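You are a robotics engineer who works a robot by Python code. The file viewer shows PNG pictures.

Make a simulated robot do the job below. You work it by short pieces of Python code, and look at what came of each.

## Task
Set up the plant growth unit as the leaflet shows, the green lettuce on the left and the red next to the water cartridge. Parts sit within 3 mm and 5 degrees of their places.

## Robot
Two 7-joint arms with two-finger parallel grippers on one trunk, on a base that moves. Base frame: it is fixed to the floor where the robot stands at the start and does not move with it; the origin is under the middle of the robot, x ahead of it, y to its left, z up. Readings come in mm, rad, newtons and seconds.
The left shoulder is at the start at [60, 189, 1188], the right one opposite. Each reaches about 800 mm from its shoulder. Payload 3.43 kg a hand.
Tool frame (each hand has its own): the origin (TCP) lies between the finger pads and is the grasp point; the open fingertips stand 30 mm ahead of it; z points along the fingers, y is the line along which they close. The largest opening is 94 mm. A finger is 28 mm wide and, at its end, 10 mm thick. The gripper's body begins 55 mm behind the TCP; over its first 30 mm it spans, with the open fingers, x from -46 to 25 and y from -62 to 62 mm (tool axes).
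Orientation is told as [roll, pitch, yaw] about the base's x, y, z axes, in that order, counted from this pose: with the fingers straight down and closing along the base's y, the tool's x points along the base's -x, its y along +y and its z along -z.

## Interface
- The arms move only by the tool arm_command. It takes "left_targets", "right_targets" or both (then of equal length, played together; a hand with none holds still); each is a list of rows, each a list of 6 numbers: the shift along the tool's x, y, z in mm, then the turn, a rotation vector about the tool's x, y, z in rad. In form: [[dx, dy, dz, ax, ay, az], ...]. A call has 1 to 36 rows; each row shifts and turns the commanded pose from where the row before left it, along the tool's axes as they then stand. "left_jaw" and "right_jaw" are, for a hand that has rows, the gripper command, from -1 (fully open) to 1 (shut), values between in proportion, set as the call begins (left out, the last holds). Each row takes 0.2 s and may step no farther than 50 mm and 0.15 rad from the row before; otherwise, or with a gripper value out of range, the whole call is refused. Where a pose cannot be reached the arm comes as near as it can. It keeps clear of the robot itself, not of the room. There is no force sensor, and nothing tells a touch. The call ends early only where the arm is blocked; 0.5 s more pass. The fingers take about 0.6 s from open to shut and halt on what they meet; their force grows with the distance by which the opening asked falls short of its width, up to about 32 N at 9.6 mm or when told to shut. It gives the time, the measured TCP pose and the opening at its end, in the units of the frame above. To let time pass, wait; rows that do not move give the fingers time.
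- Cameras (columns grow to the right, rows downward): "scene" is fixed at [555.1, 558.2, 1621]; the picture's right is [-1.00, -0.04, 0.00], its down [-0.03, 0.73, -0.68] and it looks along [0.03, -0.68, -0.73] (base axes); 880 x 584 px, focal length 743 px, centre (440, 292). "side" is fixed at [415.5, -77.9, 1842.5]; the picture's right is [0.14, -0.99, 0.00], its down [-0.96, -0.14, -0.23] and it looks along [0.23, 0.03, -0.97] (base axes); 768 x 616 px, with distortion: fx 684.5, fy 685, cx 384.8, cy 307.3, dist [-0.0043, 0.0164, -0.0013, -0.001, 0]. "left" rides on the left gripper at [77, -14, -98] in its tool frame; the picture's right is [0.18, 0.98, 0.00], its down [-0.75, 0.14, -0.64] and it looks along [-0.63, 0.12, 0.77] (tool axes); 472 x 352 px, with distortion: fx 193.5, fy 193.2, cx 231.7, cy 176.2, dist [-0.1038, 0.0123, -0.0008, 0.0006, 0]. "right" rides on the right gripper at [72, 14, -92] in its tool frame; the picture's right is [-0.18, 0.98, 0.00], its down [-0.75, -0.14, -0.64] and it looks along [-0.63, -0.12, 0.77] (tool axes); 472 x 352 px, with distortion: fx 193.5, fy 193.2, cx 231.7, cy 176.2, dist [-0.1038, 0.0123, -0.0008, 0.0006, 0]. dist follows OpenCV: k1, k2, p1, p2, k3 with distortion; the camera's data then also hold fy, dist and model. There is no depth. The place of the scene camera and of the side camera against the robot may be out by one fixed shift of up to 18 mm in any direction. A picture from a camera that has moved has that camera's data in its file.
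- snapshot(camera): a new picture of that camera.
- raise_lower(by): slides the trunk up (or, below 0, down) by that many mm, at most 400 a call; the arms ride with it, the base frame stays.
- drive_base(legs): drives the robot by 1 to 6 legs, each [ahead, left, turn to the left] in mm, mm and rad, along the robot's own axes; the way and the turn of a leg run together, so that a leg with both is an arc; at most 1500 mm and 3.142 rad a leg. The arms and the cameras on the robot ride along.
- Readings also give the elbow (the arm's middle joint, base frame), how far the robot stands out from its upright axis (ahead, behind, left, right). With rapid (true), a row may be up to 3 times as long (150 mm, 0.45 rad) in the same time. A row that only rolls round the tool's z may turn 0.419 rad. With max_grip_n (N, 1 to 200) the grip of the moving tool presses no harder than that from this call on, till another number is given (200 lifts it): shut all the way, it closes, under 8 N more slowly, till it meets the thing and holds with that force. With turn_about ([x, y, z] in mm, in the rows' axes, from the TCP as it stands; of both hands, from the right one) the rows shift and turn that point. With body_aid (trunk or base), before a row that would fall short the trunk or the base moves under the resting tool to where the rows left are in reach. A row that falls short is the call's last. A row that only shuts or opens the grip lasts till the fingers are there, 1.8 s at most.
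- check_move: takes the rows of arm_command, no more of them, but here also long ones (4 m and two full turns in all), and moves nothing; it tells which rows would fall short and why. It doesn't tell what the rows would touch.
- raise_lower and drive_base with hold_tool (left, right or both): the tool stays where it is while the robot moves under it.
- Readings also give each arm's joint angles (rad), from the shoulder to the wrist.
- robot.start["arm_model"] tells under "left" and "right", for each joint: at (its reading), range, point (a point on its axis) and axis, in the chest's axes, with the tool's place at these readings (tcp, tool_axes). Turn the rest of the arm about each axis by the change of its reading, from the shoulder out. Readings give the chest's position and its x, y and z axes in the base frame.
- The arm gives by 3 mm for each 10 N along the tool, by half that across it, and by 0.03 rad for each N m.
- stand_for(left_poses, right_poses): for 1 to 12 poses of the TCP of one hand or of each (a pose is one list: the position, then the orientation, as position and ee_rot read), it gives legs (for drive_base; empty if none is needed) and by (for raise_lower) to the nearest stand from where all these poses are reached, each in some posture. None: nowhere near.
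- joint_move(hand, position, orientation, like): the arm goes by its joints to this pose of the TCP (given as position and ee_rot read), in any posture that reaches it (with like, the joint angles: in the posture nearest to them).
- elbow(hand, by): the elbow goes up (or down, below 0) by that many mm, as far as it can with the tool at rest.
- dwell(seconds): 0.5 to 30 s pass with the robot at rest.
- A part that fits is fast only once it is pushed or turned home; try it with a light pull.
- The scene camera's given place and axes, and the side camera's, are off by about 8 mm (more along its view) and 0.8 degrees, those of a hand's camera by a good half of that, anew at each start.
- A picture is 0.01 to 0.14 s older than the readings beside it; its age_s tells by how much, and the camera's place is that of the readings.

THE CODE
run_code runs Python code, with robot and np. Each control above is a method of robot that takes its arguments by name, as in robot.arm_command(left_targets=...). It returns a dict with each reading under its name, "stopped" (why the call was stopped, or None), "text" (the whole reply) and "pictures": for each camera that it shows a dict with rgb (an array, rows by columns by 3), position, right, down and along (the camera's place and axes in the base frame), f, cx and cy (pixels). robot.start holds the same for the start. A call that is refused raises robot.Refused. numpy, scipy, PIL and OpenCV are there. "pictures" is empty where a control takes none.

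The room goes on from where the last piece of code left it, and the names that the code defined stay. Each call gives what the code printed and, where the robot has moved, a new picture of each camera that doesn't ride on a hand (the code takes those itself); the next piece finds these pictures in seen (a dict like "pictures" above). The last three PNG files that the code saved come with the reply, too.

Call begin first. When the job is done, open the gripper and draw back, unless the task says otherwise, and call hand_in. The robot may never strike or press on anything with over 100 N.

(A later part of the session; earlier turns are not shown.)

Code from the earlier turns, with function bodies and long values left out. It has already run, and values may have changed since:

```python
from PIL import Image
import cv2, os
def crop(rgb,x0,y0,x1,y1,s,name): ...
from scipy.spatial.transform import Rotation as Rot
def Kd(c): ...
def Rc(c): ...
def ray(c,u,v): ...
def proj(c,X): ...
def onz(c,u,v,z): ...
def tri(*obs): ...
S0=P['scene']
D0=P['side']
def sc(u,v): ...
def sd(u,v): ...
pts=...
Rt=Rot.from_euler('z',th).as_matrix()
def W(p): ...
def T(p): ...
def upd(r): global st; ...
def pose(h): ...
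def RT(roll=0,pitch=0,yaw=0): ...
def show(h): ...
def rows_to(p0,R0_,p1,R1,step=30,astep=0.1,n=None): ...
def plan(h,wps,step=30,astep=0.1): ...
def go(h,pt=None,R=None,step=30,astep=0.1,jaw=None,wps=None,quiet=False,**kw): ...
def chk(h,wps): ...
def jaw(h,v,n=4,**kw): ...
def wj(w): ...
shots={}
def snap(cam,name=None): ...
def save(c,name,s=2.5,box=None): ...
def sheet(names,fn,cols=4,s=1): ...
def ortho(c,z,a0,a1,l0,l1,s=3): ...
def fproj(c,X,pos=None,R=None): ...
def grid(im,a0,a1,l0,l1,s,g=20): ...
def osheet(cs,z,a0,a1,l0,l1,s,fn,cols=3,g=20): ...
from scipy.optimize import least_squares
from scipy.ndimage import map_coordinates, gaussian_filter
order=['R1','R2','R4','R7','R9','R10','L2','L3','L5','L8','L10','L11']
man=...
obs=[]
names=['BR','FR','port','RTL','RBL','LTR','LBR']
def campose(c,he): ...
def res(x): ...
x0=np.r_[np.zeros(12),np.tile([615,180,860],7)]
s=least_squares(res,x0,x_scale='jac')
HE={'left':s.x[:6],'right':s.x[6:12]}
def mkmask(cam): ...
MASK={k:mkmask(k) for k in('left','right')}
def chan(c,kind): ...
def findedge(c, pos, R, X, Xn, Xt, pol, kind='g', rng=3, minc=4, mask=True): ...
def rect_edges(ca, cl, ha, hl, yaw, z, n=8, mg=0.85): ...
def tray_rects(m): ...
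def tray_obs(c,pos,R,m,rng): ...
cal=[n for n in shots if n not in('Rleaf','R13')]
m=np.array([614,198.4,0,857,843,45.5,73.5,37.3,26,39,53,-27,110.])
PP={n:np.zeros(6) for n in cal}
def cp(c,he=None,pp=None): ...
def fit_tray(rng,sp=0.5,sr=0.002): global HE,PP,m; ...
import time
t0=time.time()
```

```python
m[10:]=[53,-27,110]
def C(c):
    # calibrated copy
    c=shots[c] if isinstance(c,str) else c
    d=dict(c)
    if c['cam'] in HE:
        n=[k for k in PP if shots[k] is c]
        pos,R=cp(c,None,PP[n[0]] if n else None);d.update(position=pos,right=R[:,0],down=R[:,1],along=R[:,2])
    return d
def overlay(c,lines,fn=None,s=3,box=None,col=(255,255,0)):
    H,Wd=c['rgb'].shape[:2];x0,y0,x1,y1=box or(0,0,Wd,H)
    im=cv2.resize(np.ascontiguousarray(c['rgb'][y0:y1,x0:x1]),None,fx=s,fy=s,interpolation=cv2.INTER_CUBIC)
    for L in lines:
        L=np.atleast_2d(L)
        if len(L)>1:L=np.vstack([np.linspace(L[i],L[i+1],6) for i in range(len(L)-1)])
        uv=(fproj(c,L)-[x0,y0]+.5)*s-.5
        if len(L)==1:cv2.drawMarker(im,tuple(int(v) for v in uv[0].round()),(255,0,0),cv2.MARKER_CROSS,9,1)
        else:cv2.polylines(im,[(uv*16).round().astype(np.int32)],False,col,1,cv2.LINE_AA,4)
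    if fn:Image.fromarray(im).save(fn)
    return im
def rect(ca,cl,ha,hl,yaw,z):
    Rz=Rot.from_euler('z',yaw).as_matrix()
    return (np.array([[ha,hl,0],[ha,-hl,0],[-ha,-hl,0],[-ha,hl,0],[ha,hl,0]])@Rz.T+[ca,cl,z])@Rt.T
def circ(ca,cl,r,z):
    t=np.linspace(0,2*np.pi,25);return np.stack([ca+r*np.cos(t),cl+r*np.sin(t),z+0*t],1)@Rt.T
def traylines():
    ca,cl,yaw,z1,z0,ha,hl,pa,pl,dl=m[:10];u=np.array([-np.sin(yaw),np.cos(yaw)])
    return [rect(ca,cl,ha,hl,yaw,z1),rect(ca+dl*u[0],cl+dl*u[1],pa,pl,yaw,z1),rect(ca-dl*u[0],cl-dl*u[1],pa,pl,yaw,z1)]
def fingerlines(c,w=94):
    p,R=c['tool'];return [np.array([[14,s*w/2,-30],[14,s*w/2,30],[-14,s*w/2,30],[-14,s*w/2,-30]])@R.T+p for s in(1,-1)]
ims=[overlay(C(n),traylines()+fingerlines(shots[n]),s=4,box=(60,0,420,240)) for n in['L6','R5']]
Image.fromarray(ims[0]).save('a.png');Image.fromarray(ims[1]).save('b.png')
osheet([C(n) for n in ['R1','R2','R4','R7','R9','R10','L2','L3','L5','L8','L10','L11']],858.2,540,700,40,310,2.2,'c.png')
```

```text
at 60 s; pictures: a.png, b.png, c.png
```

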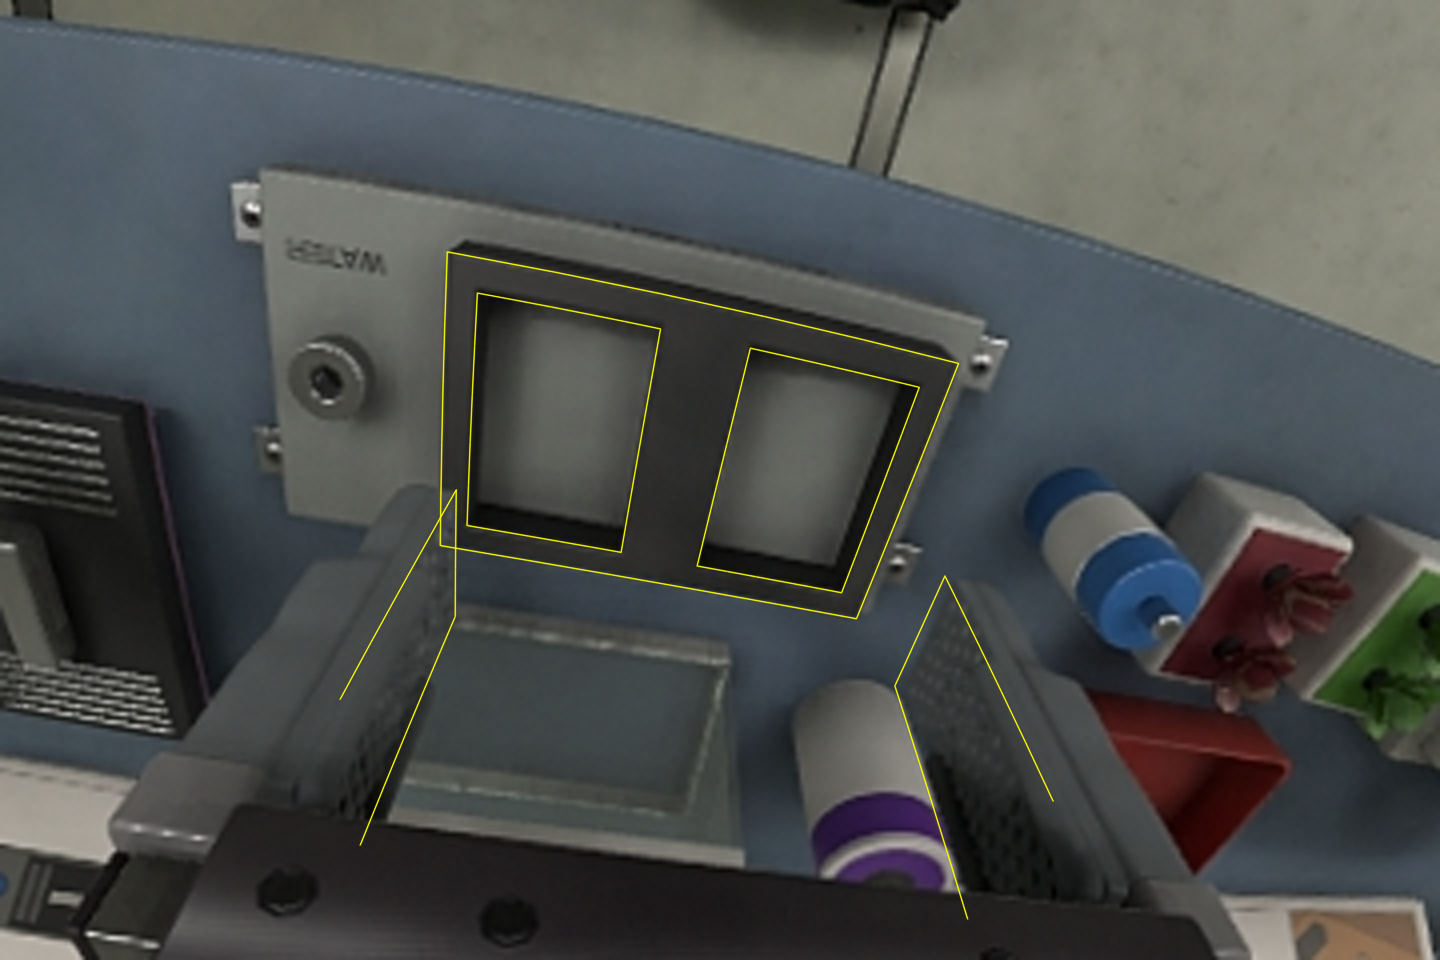

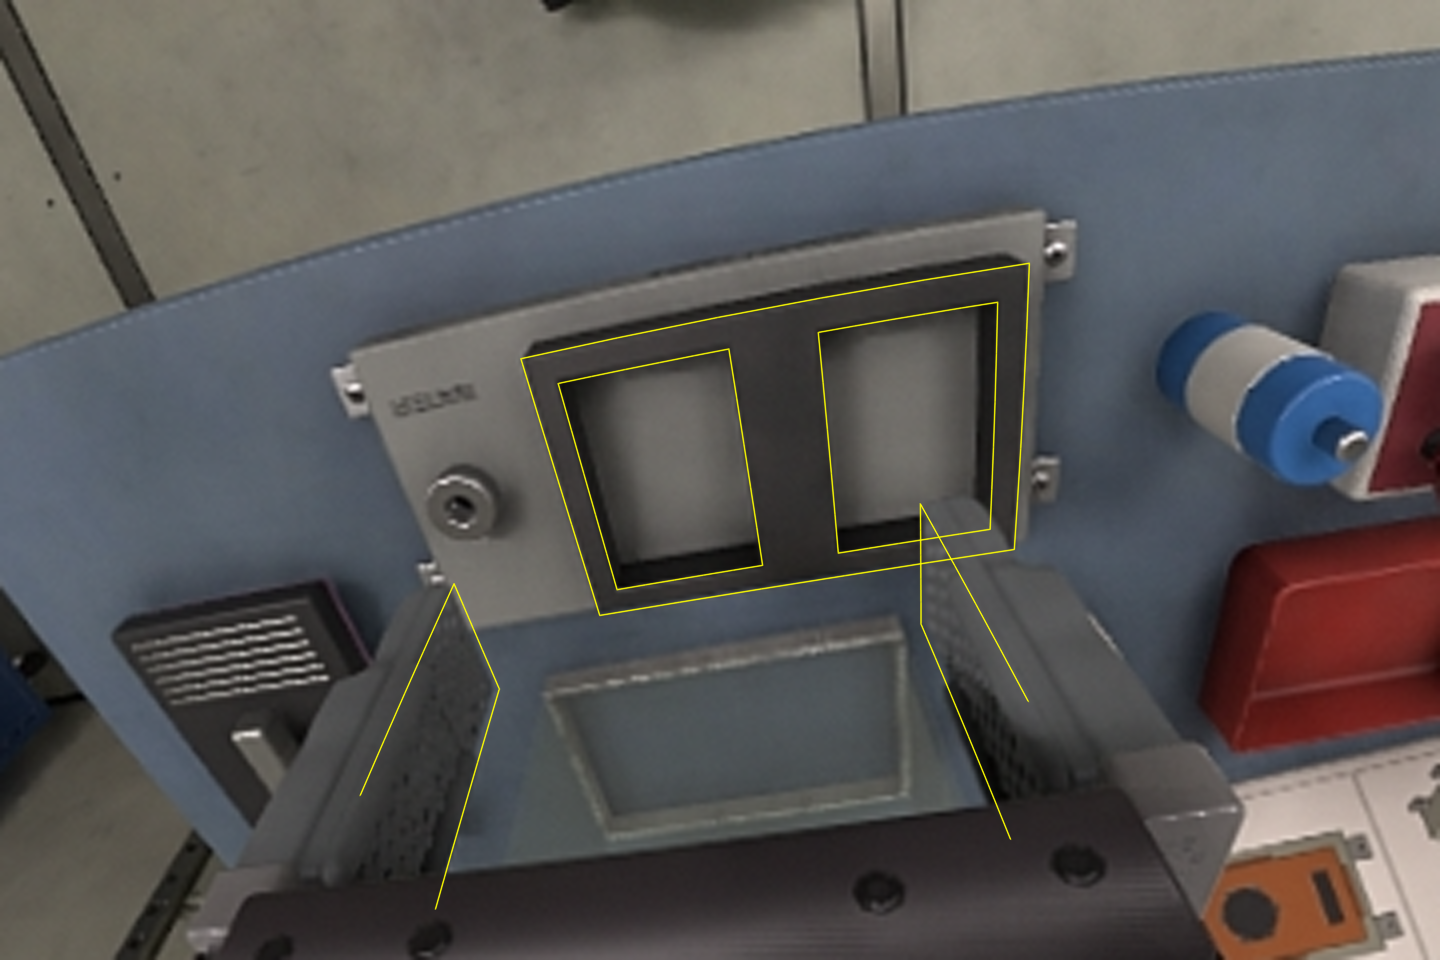

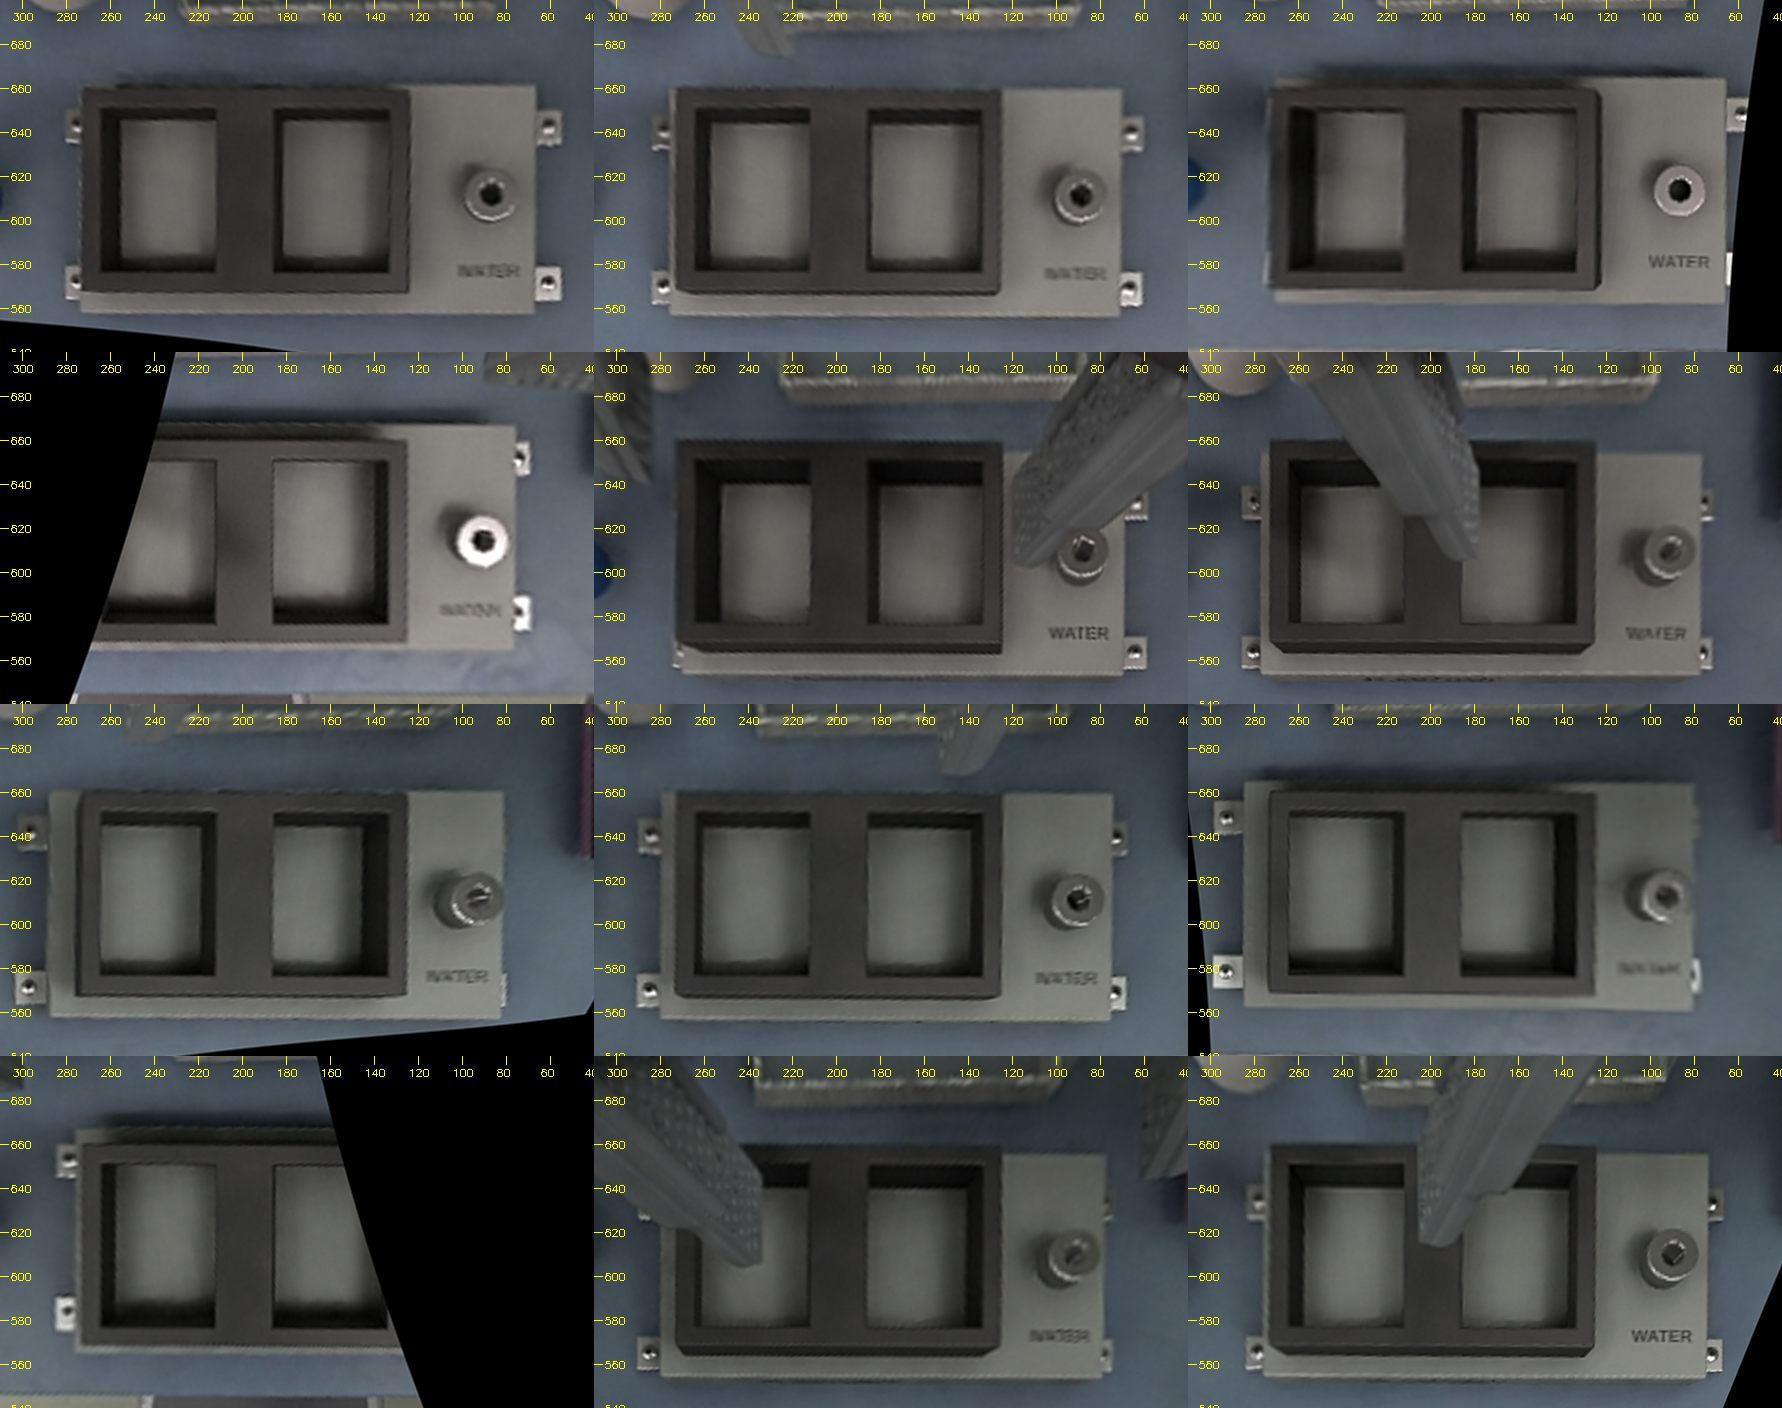

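```python
for n,p,R in [('L14',(630,450,990),RT(0,0,0)),('L15',(580,470,970),RT(0,0,0)),('L16',(600,400,970),RT(0,0,60)),('L17',(590,370,970),RT(0,0,0))]:
    go('left',p,R,astep=0.13); snap('left',n)
osheet([C(n) for n in ['L1','L2','L3','L13','L14','L15','L16','L17','R2']],860,570,710,310,550,2.6,'a.png')
sheet(['L14','L15','L16','L17'],'b.png',2,2)
```

```text
left T [628.  452.7 988.4] rpy [-0.29  0.34  0.28] w 94.0 q [ 0.05  0.59  0.24  1.76  0.01  0.55 -0.06] t 60.7
left T [583.3 471.5 970.3] rpy [ 0.11 -0.4  -0.18] w 94.0 q [ 0.11  0.51  0.33  1.92  0.    0.38 -0.13] t 61.6
left T [600.1 399.  968.6] rpy [ 0.46 -0.23 60.32] w 94.0 q [-0.09  0.55  0.32  1.84 -0.01  0.43  1.15] t 63.7
left T [588.9 369.1 970.8] rpy [-0.46 -0.17 -0.18] w 94.0 q [-0.17  0.52  0.35  1.87  0.02  0.4   0.14] t 66.0
at 66 s; pictures: scene, side, a.png, b.png
```

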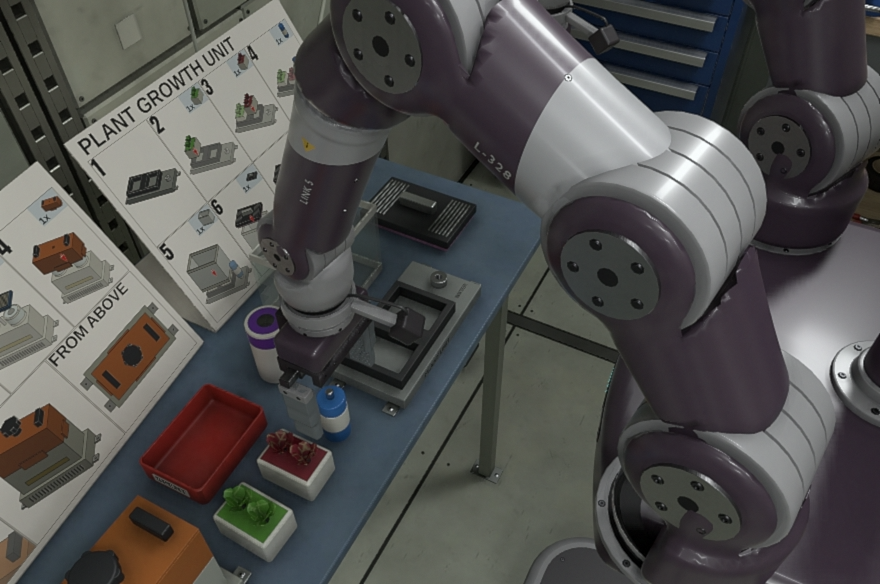

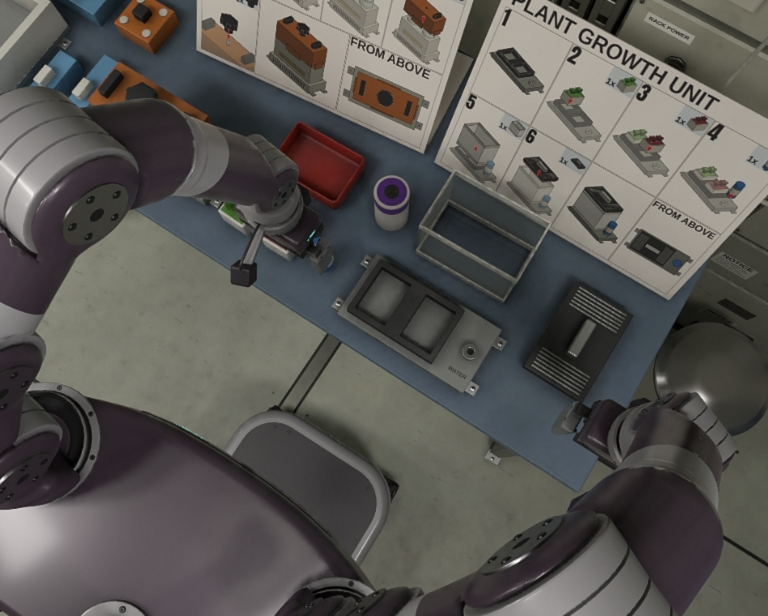

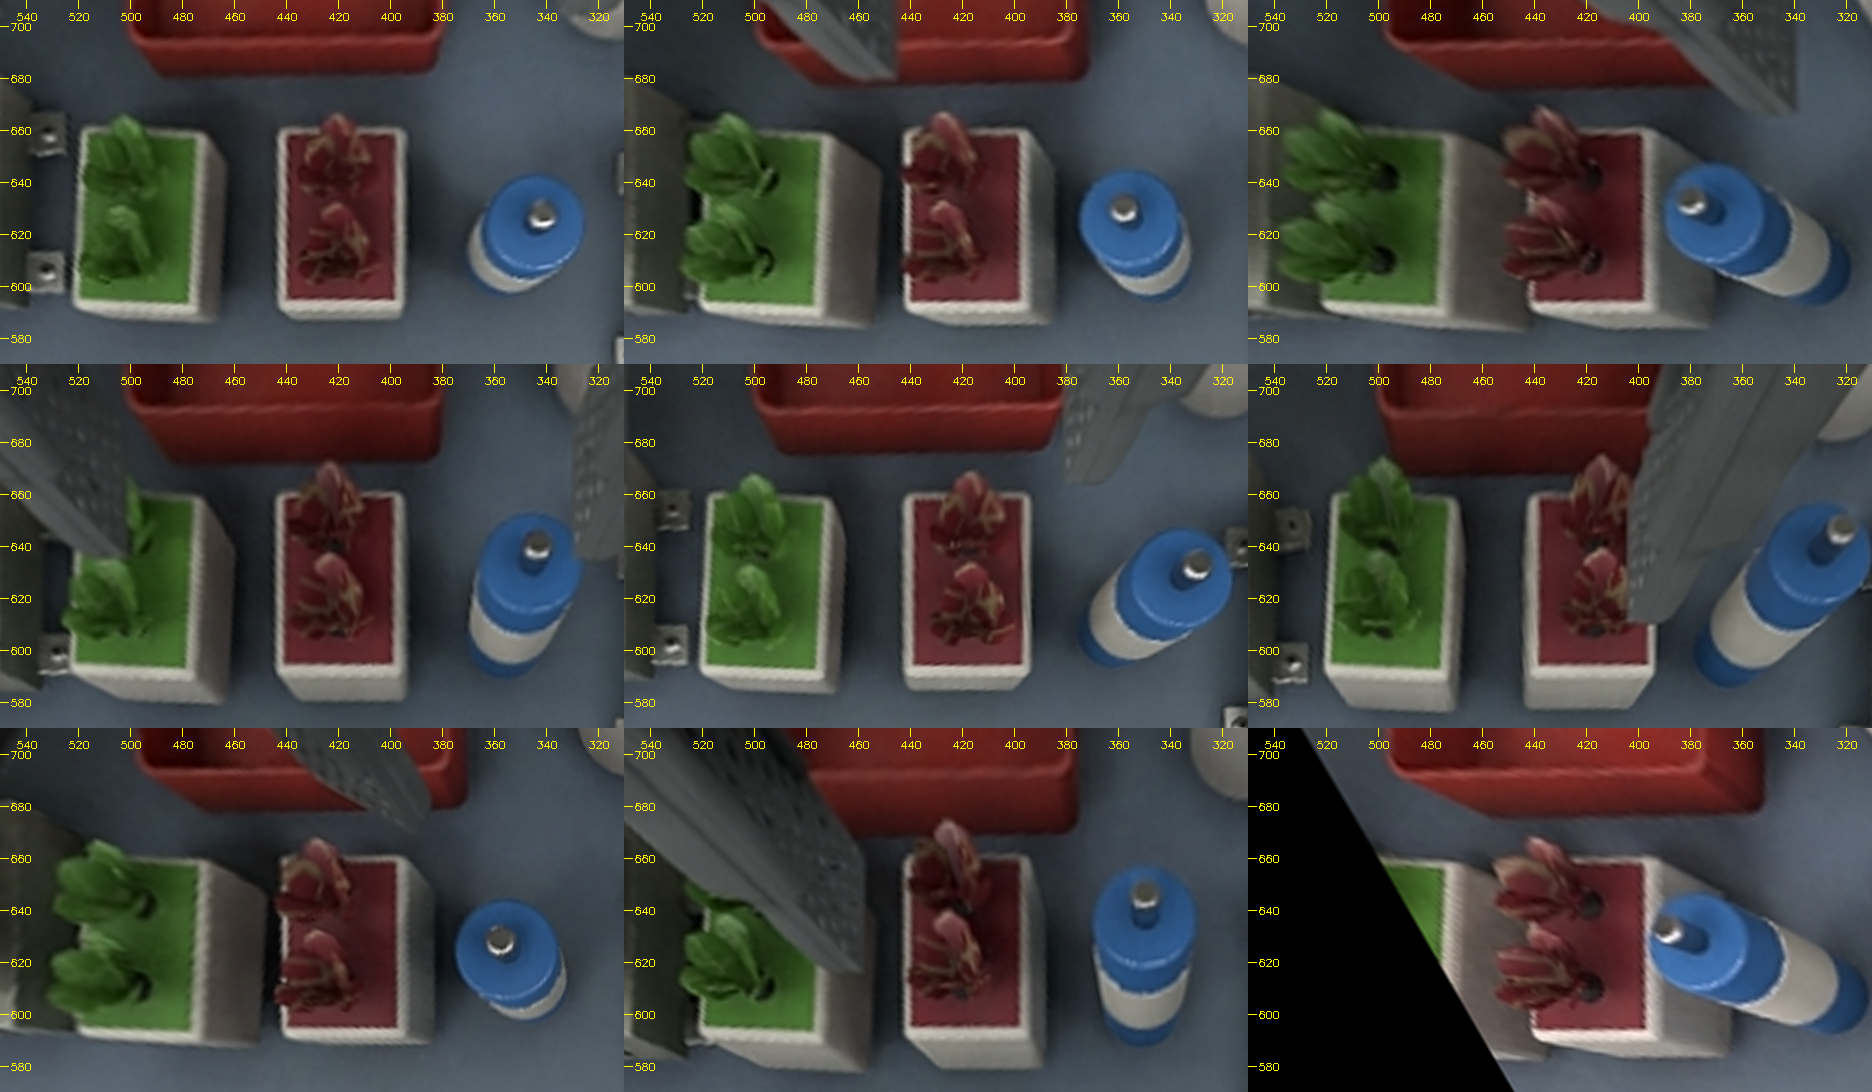

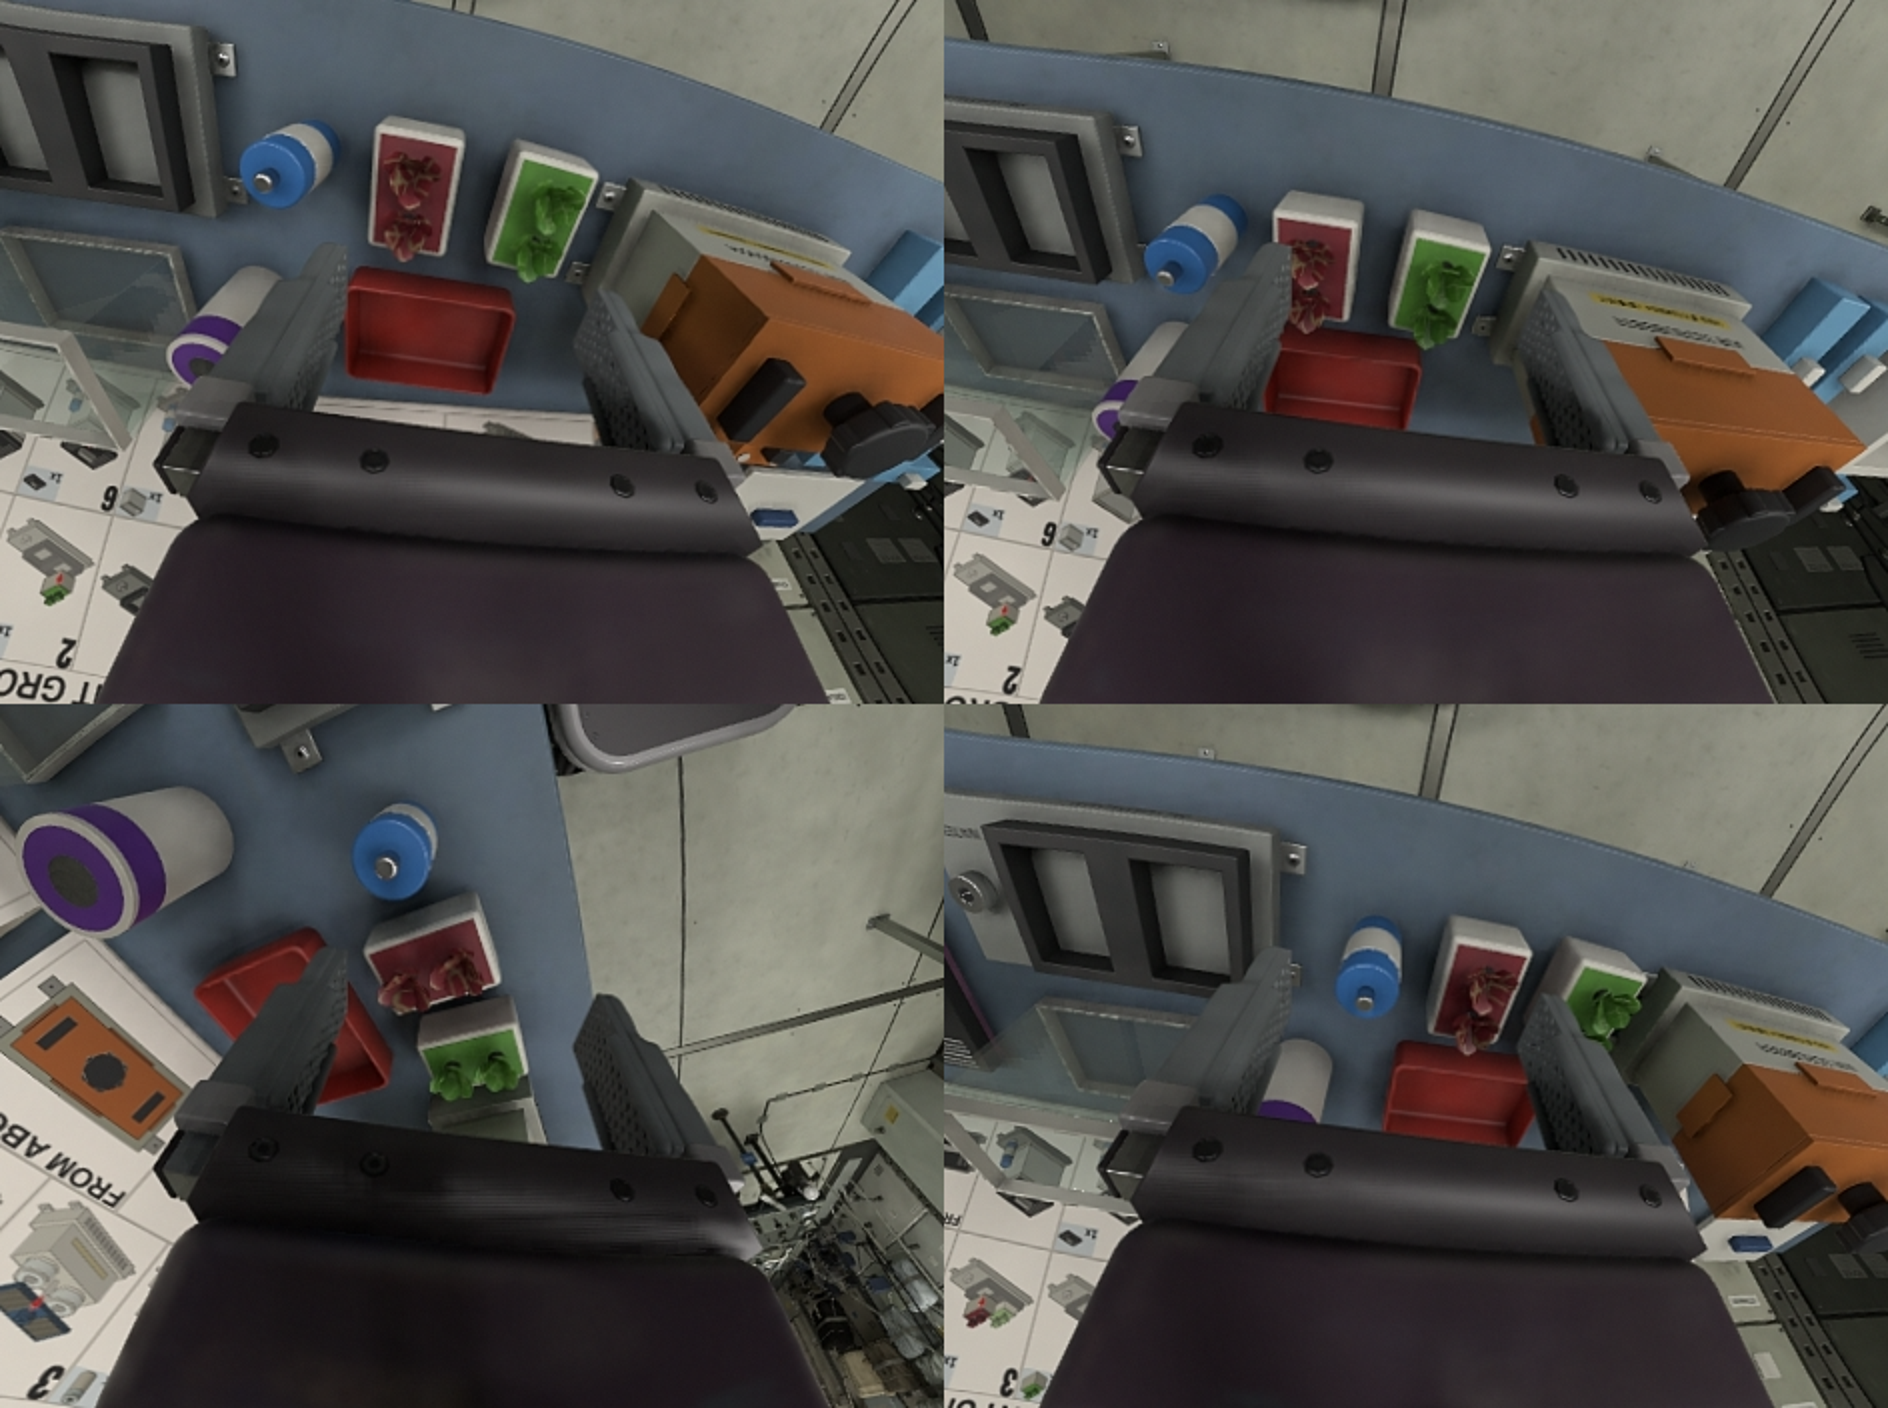

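```python
def robust(e,s=0.3): e=e/s;return np.sign(e)*np.sqrt(np.log1p(e*e))
def fit_model(cs,model,x0,prior,rngs=(3,1.5),verbose=True):
    # model(x,c)-> list of (X,Xn,Xt,pol,kind,minc)
    x0=np.array(x0,float);x=x0.copy();prior=np.array(prior,float)
    Rs=[Rc(c) for c in cs]
    for rng in rngs:
        O=[]
        for c,R in zip(cs,Rs):
            o=[]
            for i,e in enumerate(model(x,c)):
                X,Xn,Xt,pol,kind,minc=e
                if minc is None: continue
                uv,nn,ok=findedge(c,c['position'],R,X,Xn,Xt,pol,kind,rng,minc,c.get('mask',True))
                if ok.sum()>=2:o.append((i,ok,uv[ok],nn[ok]))
            O.append(o)
        def raw(y):
            r=[]
            for c,R,o in zip(cs,Rs,O):
                M=model(y,c)
                for i,ok,uv,nn in o:r.append(((fproj(c,M[i][0][ok],c['position'],R)-uv)*nn).sum(1))
            return np.hstack(r)
        s=least_squares(lambda y:np.r_[robust(raw(y),0.3 if rng<2 else .7),(y-x0)/prior],x,x_scale='jac',max_nfev=40);x=s.x
    if verbose:print('n',len(raw(x)),'mad px',np.median(abs(raw(x))).round(2),x)
    fit_model.O=O
    return x
def matmodel(x,c):
    return [(X,X+n,X+t,1,'b',15) for X,n,t in rect_edges(x[0],x[1],x[4],x[5],x[2],x[3],12,.9)]
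cs=[C(n) for n in ['L1','L2','L3','L13','L14','L15','L16','L17']]
xg=fit_model(cs,matmodel,[625.5,496,-.04,860,32,21],[5,5,.1,5,3,3],(2,1.2))
xr=fit_model(cs+[C('R2'),C('R5')],matmodel,[625.7,418.8,0,860,32,21],[5,5,.1,5,3,3],(2,1.2))
def t3(*o):
    X,e=tri(*[(C(n) if isinstance(n,str) else n,(u+.5)/s-.5,(v+.5)/s-.5) for n,u,v,s in o]);return T(X).round(1),e
print('nozzle',t3(('L14',263,183,2),('L15',1163-944,279,2),('L16',386,868-704,2),('L17',1365-944,1002-704,2),('R1',1316,175,3),('R5',1352+240,446,4)))
print('tab FL',t3(('L14',223,60,2),('L15',1126-944,141,2),('L17',1294-944,858-704,2),('R1',1091,60,3)))
print('orange corner',t3(('L14',768,318,2),('L17',1757-944,1130-704,2),('L1',1133,364,3)))
print('orange corner back',t3(('L14',700,447,2),('L1',1038,524,3)))
print('orange low',t3(('L14',700,255,2),('L17',1719-944,1062-704,2),('L1',1061,309,3)))
print('table corner',t3(('R1',181,166,3),('R2',516-472,75,1),('R5',29,455-352,1),('R10',567-472,782-704,1)))
```

```text
n 259 mad px 0.19 [625.017 495.486  -0.05  861.397  31.866  20.915]
n 374 mad px 0.19 [626.139 418.627   0.002 859.982  31.975  20.928]
nozzle (array([616.3, 349.9, 904.8]), [0.4, 1.1, 0.4, 0.9, 0.3, 0.6])
tab FL (array([573.8, 294.3, 826. ]), [0.8, 1.4, 0.8, 0.4])
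orange corner (array([616.3, 577.8, 953.4]), [7.8, 14.0, 6.6])
orange corner back (array([664.4, 558. , 990.1]), [4.6, 4.6])
orange low (array([612.4, 574.4, 901.6]), [2.8, 7.6, 4.8])
table corner (array([ 528.7, -151.7,  813.2]), [0.9, 1.0, 2.2, 1.3])
at 66 s; pictures: none, as the robot has not moved
```

```python
CMD={h:pose(h) for h in('left','right')}
def errs(h):
    p,R=pose(h);pc,Rcm=CMD[h]
    return T(p-pc),T(Rot.from_matrix(R@Rcm.T).as_rotvec())
def blend(h,g):
    p,R=pose(h);pc,Rcm=CMD[h]
    CMD[h]=(pc+g*(p-pc),Rot.from_rotvec(g*Rot.from_matrix(R@Rcm.T).as_rotvec()).as_matrix()@Rcm)
def plan(h,wps,step=30,astep=0.1):
    p,R=CMD[h];rows=[]
    for (pt,R1) in wps:
        p1=W(pt) if pt is not None else p; R1=R if R1 is None else R1
        rows+=rows_to(p,R,p1,R1,step,astep);p,R=p1,R1
    return rows
def applyrows(h,rows):
    p,R=CMD[h]
    for r in rows: p=p+R@r[:3];R=R@Rot.from_rotvec(r[3:]).as_matrix()
    CMD[h]=(p,R)
def go(h,pt=None,R=None,step=30,astep=0.1,jaw=None,wps=None,quiet=False,g=0.0,**kw):
    rows=plan(h,wps or [(pt,R)],step,astep)
    while rows:
        part=rows[:36];a={h+'_targets':part};rows=rows[36:]
        if jaw is not None:a[h+'_jaw']=jaw
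        r=upd(robot.arm_command(**a,**kw));applyrows(h,part)
        if r.get('stopped'):
            print(r['text']);CMD[h]=pose(h);break
    e=errs(h)
    if not quiet:show(h);print('    err',e[0].round(1),np.degrees(e[1]).round(2))
    if g:blend(h,g)
    return r
go('left',(600,440,1000),RT(0,0,60),g=.6)
go('left',(625,485,1000),RT(0,0,87),g=.5)
E=[]
for p in[(625,495,990),(625,495,980),(627,495,980),(627,493,980),(625,495,970),(625,495,960),(625,495,965),(625,495,955)]:
    go('left',p);E.append(np.r_[errs('left')])
E=np.array(E);print(E.mean(0),E.std(0))
```

```text
left T [ 599.2  441.4 1002.2] rpy [ 0.17 -0.11 60.32] w 94.0 q [ 0.02  0.46  0.31  1.86 -0.    0.51  1.03] t 68.7
    err [-0.8  1.4  2.2] [0.18 0.09 0.32]
left T [627.  484.6 999. ] rpy [-0.06 -0.17 86.68] w 94.0 q [ 0.13  0.54  0.28  1.74 -0.    0.57  1.37] t 70.2
    err [ 2.  -0.4 -1. ] [ 0.17 -0.07 -0.32]
left T [624.4 495.8 989.7] rpy [ 0.06 -0.06 86.68] w 94.0 q [ 0.16  0.56  0.29  1.74 -0.    0.55  1.35] t 70.8
    err [-0.6  0.8 -0.3] [-0.02  0.09 -0.16]
left T [625.2 495.  979.8] rpy [ 0.06 -0.17 86.68] w 94.0 q [ 0.16  0.58  0.3   1.72 -0.    0.53  1.35] t 71.4
    err [ 0.2 -0.  -0.2] [ 0.09  0.08 -0.16]
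left T [626.7 494.6 979. ] rpy [-0.06 -0.17 86.68] w 94.0 q [ 0.16  0.59  0.3   1.72 -0.    0.53  1.35] t 71.9
    err [-0.3 -0.4 -1. ] [ 0.08 -0.03 -0.16]
left T [627.4 492.8 981.3] rpy [ 0.   -0.34 86.62] w 94.0 q [ 0.15  0.58  0.3   1.72 -0.    0.54  1.36] t 72.4
    err [ 0.4 -0.2  1.3] [ 0.26  0.01 -0.22]
left T [624.4 494.5 969.8] rpy [ 0.11 -0.29 86.62] w 94.0 q [ 0.16  0.6   0.31  1.72 -0.    0.51  1.35] t 73.1
    err [-0.6 -0.5 -0.2] [ 0.21  0.13 -0.22]
left T [625.  493.5 960.1] rpy [ 0.11 -0.29 86.62] w 94.0 q [ 0.16  0.62  0.32  1.71 -0.    0.48  1.35] t 73.8
    err [-0.  -1.5  0.1] [ 0.21  0.13 -0.22]
left T [626.3 494.3 965.5] rpy [ 0.   -0.29 86.62] w 94.0 q [ 0.16  0.61  0.32  1.71 -0.    0.5   1.35] t 74.2
    err [ 1.3 -0.7  0.5] [ 0.2   0.02 -0.22]
left T [625.8 496.2 954.3] rpy [ 0.   -0.29 86.62] w 94.0 q [ 0.16  0.64  0.33  1.7  -0.    0.48  1.35] t 74.9
    err [ 0.8  1.2 -0.7] [ 0.2   0.02 -0.22]
[ 0.142 -0.17  -0.063  0.003  0.001 -0.003] [0.637 0.822 0.669 0.002 0.001 0.   ]
at 75 s; pictures: scene, side
```

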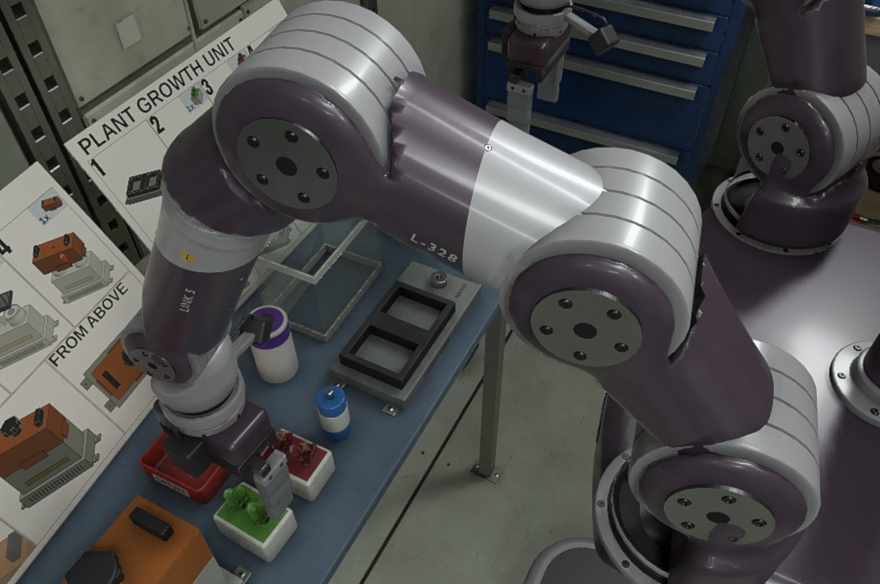

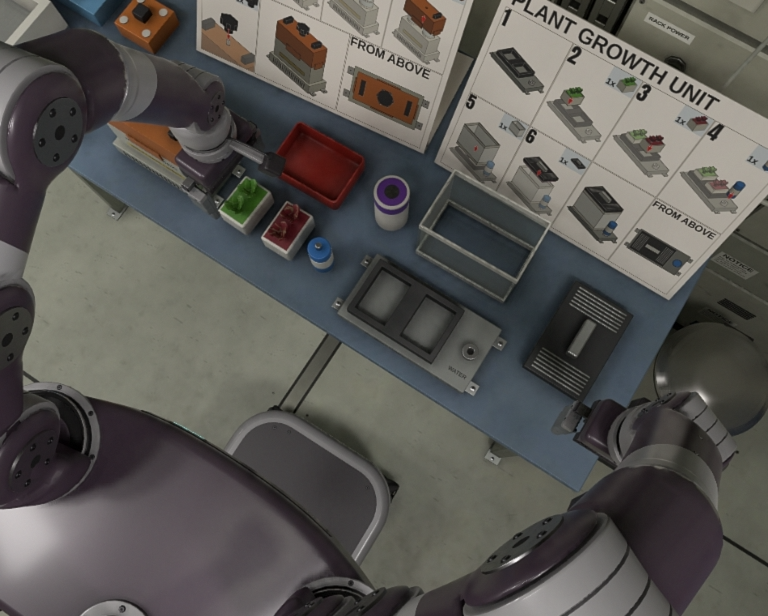

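```python
def corr(h,dp,dr):
    p,R=CMD[h];CMD[h]=(p+W(dp),Rot.from_rotvec(W(dr)).as_matrix()@R)
corr('left',E.mean(0)[:3],E.mean(0)[3:])
go('left',(625,495.3,915),RT(0,0,87.1),jaw=wj(87),step=15)
c=snap('left','G1');overlay(C(c),[rect(*xg[[0,1,4,5,2,3]])]+fingerlines(c,87),'a.png',3)
s_=snap('scene');save(s_,'b.png',3,(60,300,400,584))
```

```text
left T [625.3 497.3 915.1] rpy [ 0.11  0.23 87.2 ] w 86.9 q [0.16 0.73 0.36 1.65 0.01 0.4  1.34] t 75.9
    err [0.3 2.  0.1] [-0.22  0.13  0.1 ]
at 76 s; pictures: scene, side, a.png, b.png
```

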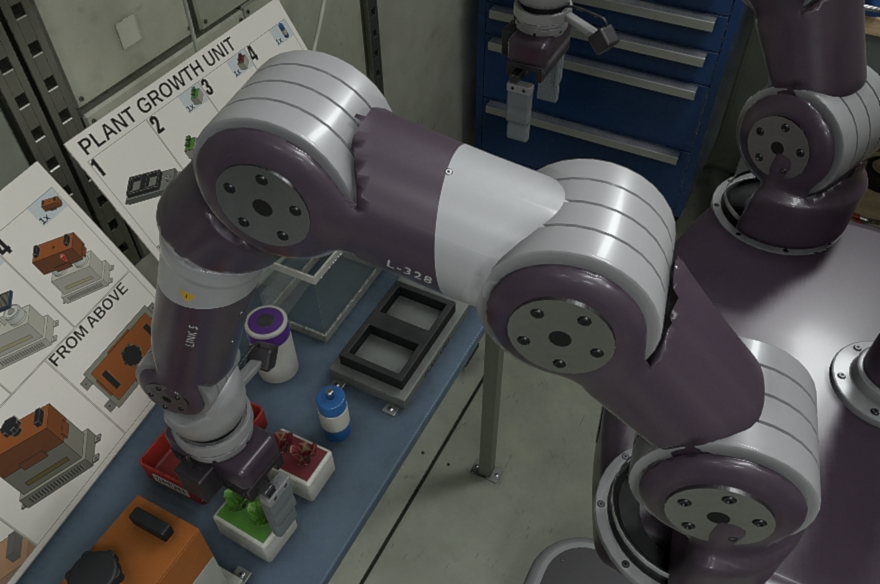

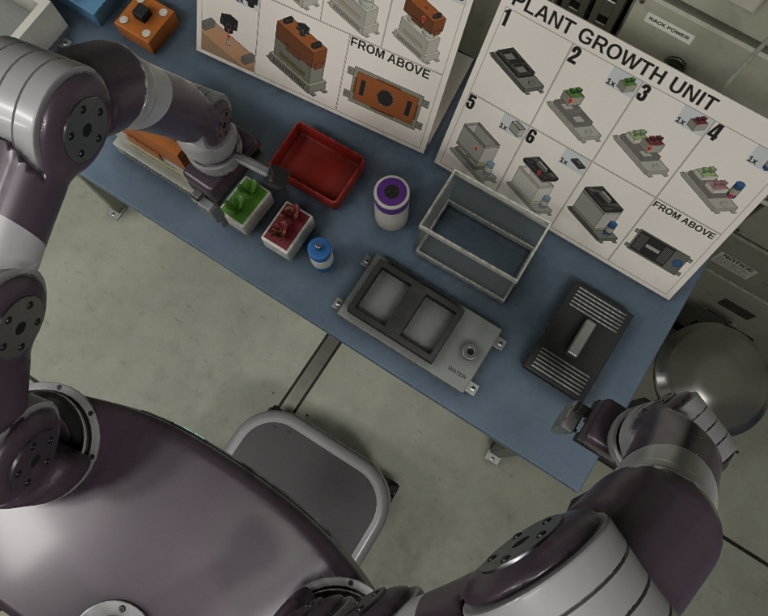

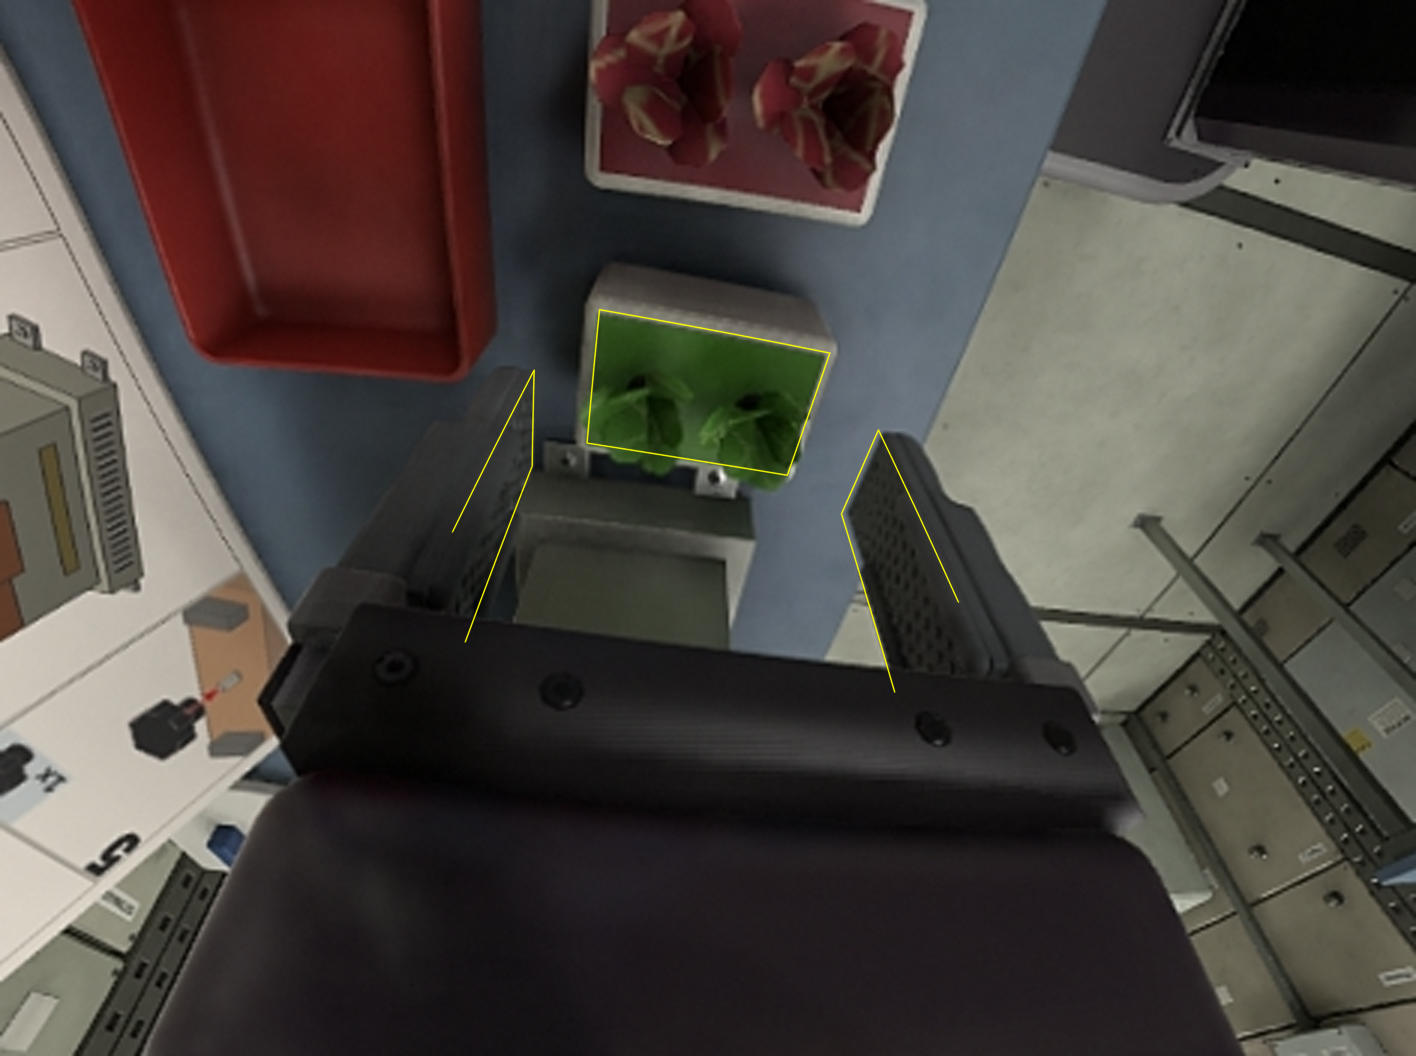

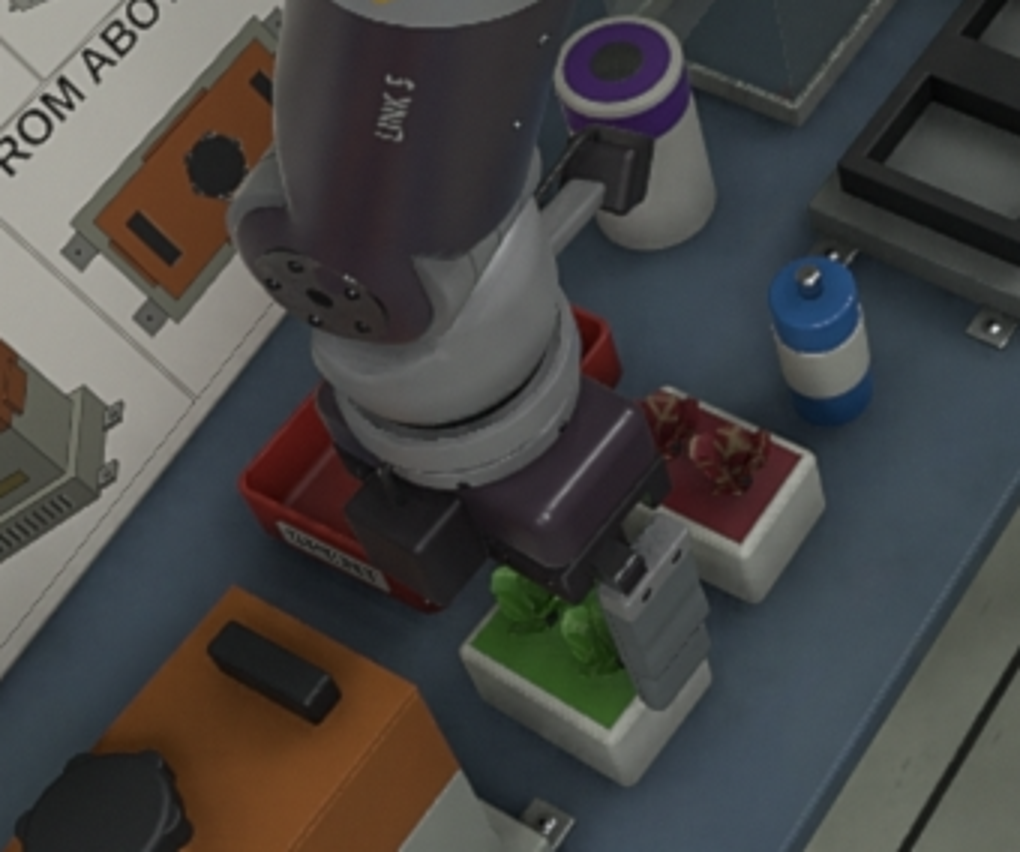

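```python
def corners(ca,cl,ha,hl,yaw,z):
    r=rect(ca,cl,ha,hl,yaw,z);return dict(BL=r[0],BR=r[1],FR=r[2],FL=r[3])
tc=corners(m[0],m[1],m[5],m[6],m[2],m[3])
def camfit(c,rng,he):
    pos,R=campose(c,he);O=[]
    o=tray_rects(m)
    for k,i,idx,uv,nn in tray_obs(c,pos,R,m,rng):
        if k!='base':O.append((o[k][i][0][idx],uv,nn))
    for x in(xg,xr):
        for X,Xn,Xt,pol,kind,minc in matmodel(x,c):
            uv,nn,ok=findedge(c,pos,R,X,Xn,Xt,pol,kind,rng,minc);O.append((X[ok],uv[ok],nn[ok]))
    X,uv,nn=[np.vstack([a[i] for a in O]) for i in range(3)]
    s=least_squares(lambda h:np.r_[robust(((fproj(c,X,*campose(c,h))-uv)*nn).sum(1)),h/[12,12,18,.014,.014,.014]],he,x_scale='jac');print(len(X),s.fun.std(),s.x);return s.x
S0=dict(S0,cam='scene');D0=dict(D0,cam='side')
for c,f,j in((S0,sc,0),(D0,sd,1)):
    X=np.array([tc['FL'],tc['BL'],tc['BR'],tc['FR'],W((616.3,349.9,904.8))]);uv=np.array([f(*pts[k][j]) for k in['tray_FL','tray_BL','tray_BR','tray_FR','noz']])
    he=least_squares(lambda h:np.r_[(fproj(c,X,*campose(c,h))-uv).ravel(),h/[12,12,18,.014,.014,.014]],np.zeros(6),x_scale='jac').x
    he=camfit(c,2.5,he);he=camfit(c,1.3,he);HE[c['cam']]=he
Sc=C(S0);Dc=C(D0)
for n,a,b in [('oFR',(198,528),(184,151)),('oBR',(138,495.5),(209,115))]:
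    X,e=tri((Sc,*a),(Dc,*b));print(n,T(X).round(1),e)
for n in['cBR','cFR','cFL','cBL','cFLb','cFRb','lidFL','lidFR','lidBR','base_FL','base_FR','port']:
    X,e=tri((Sc,*sc(*pts[n][0])),(Dc,*sd(*pts[n][1]))); print(n,T(X).round(1),e)
p,R=pose('left')
L=[np.array([[x,-20,z],[x,20,z]])@R.T+p for x in(-46,-56,-66,-76) for z in(-85,-125)]
overlay(C(s_),L,'a.png',4,(100,380,330,584))
crop(D0['rgb'],70,40,270,240,5,'b.png')
```

```text
188 0.5665682034831049 [ 6.627  8.059 14.535  0.001 -0.01   0.002]
203 0.5772830140405443 [ 9.065  8.915 17.449  0.002 -0.012  0.004]
120 0.854308537998133 [-12.037   3.411   0.265  -0.003   0.008   0.006]
136 0.35896768087090386 [-7.719 -6.369 -0.482 -0.012  0.004  0.003]
oFR [614.6 564.9 963.8] [3.9, 3.9]
oBR [678.9 566.  969.7] [0.6, 0.6]
cBR [808.1  86.8 943.4] [2.0, 2.0]
cFR [709.3  84.8 945.5] [1.4, 1.4]
cFL [706.9 237.9 943.4] [0.3, 0.3]
cBL [803.6 239.7 945.5] [0.4, 0.4]
cFLb [708.6 237.2 818.9] [0.7, 0.7]
cFRb [712.   81.2 818.6] [0.4, 0.4]
lidFL [637.   9. 842.] [0.5, 0.5]
lidFR [636.6 -87.8 842.3] [0.7, 0.7]
lidBR [793.8 -94.8 835.9] [0.8, 0.8]
base_FL [559.8 285.  838.9] [0.6, 0.6]
base_FR [558.7  63.  839.8] [0.3, 0.3]
port [613.   86.6 851.9] [0.4, 0.4]
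at 76 s; pictures: a.png, b.png
```

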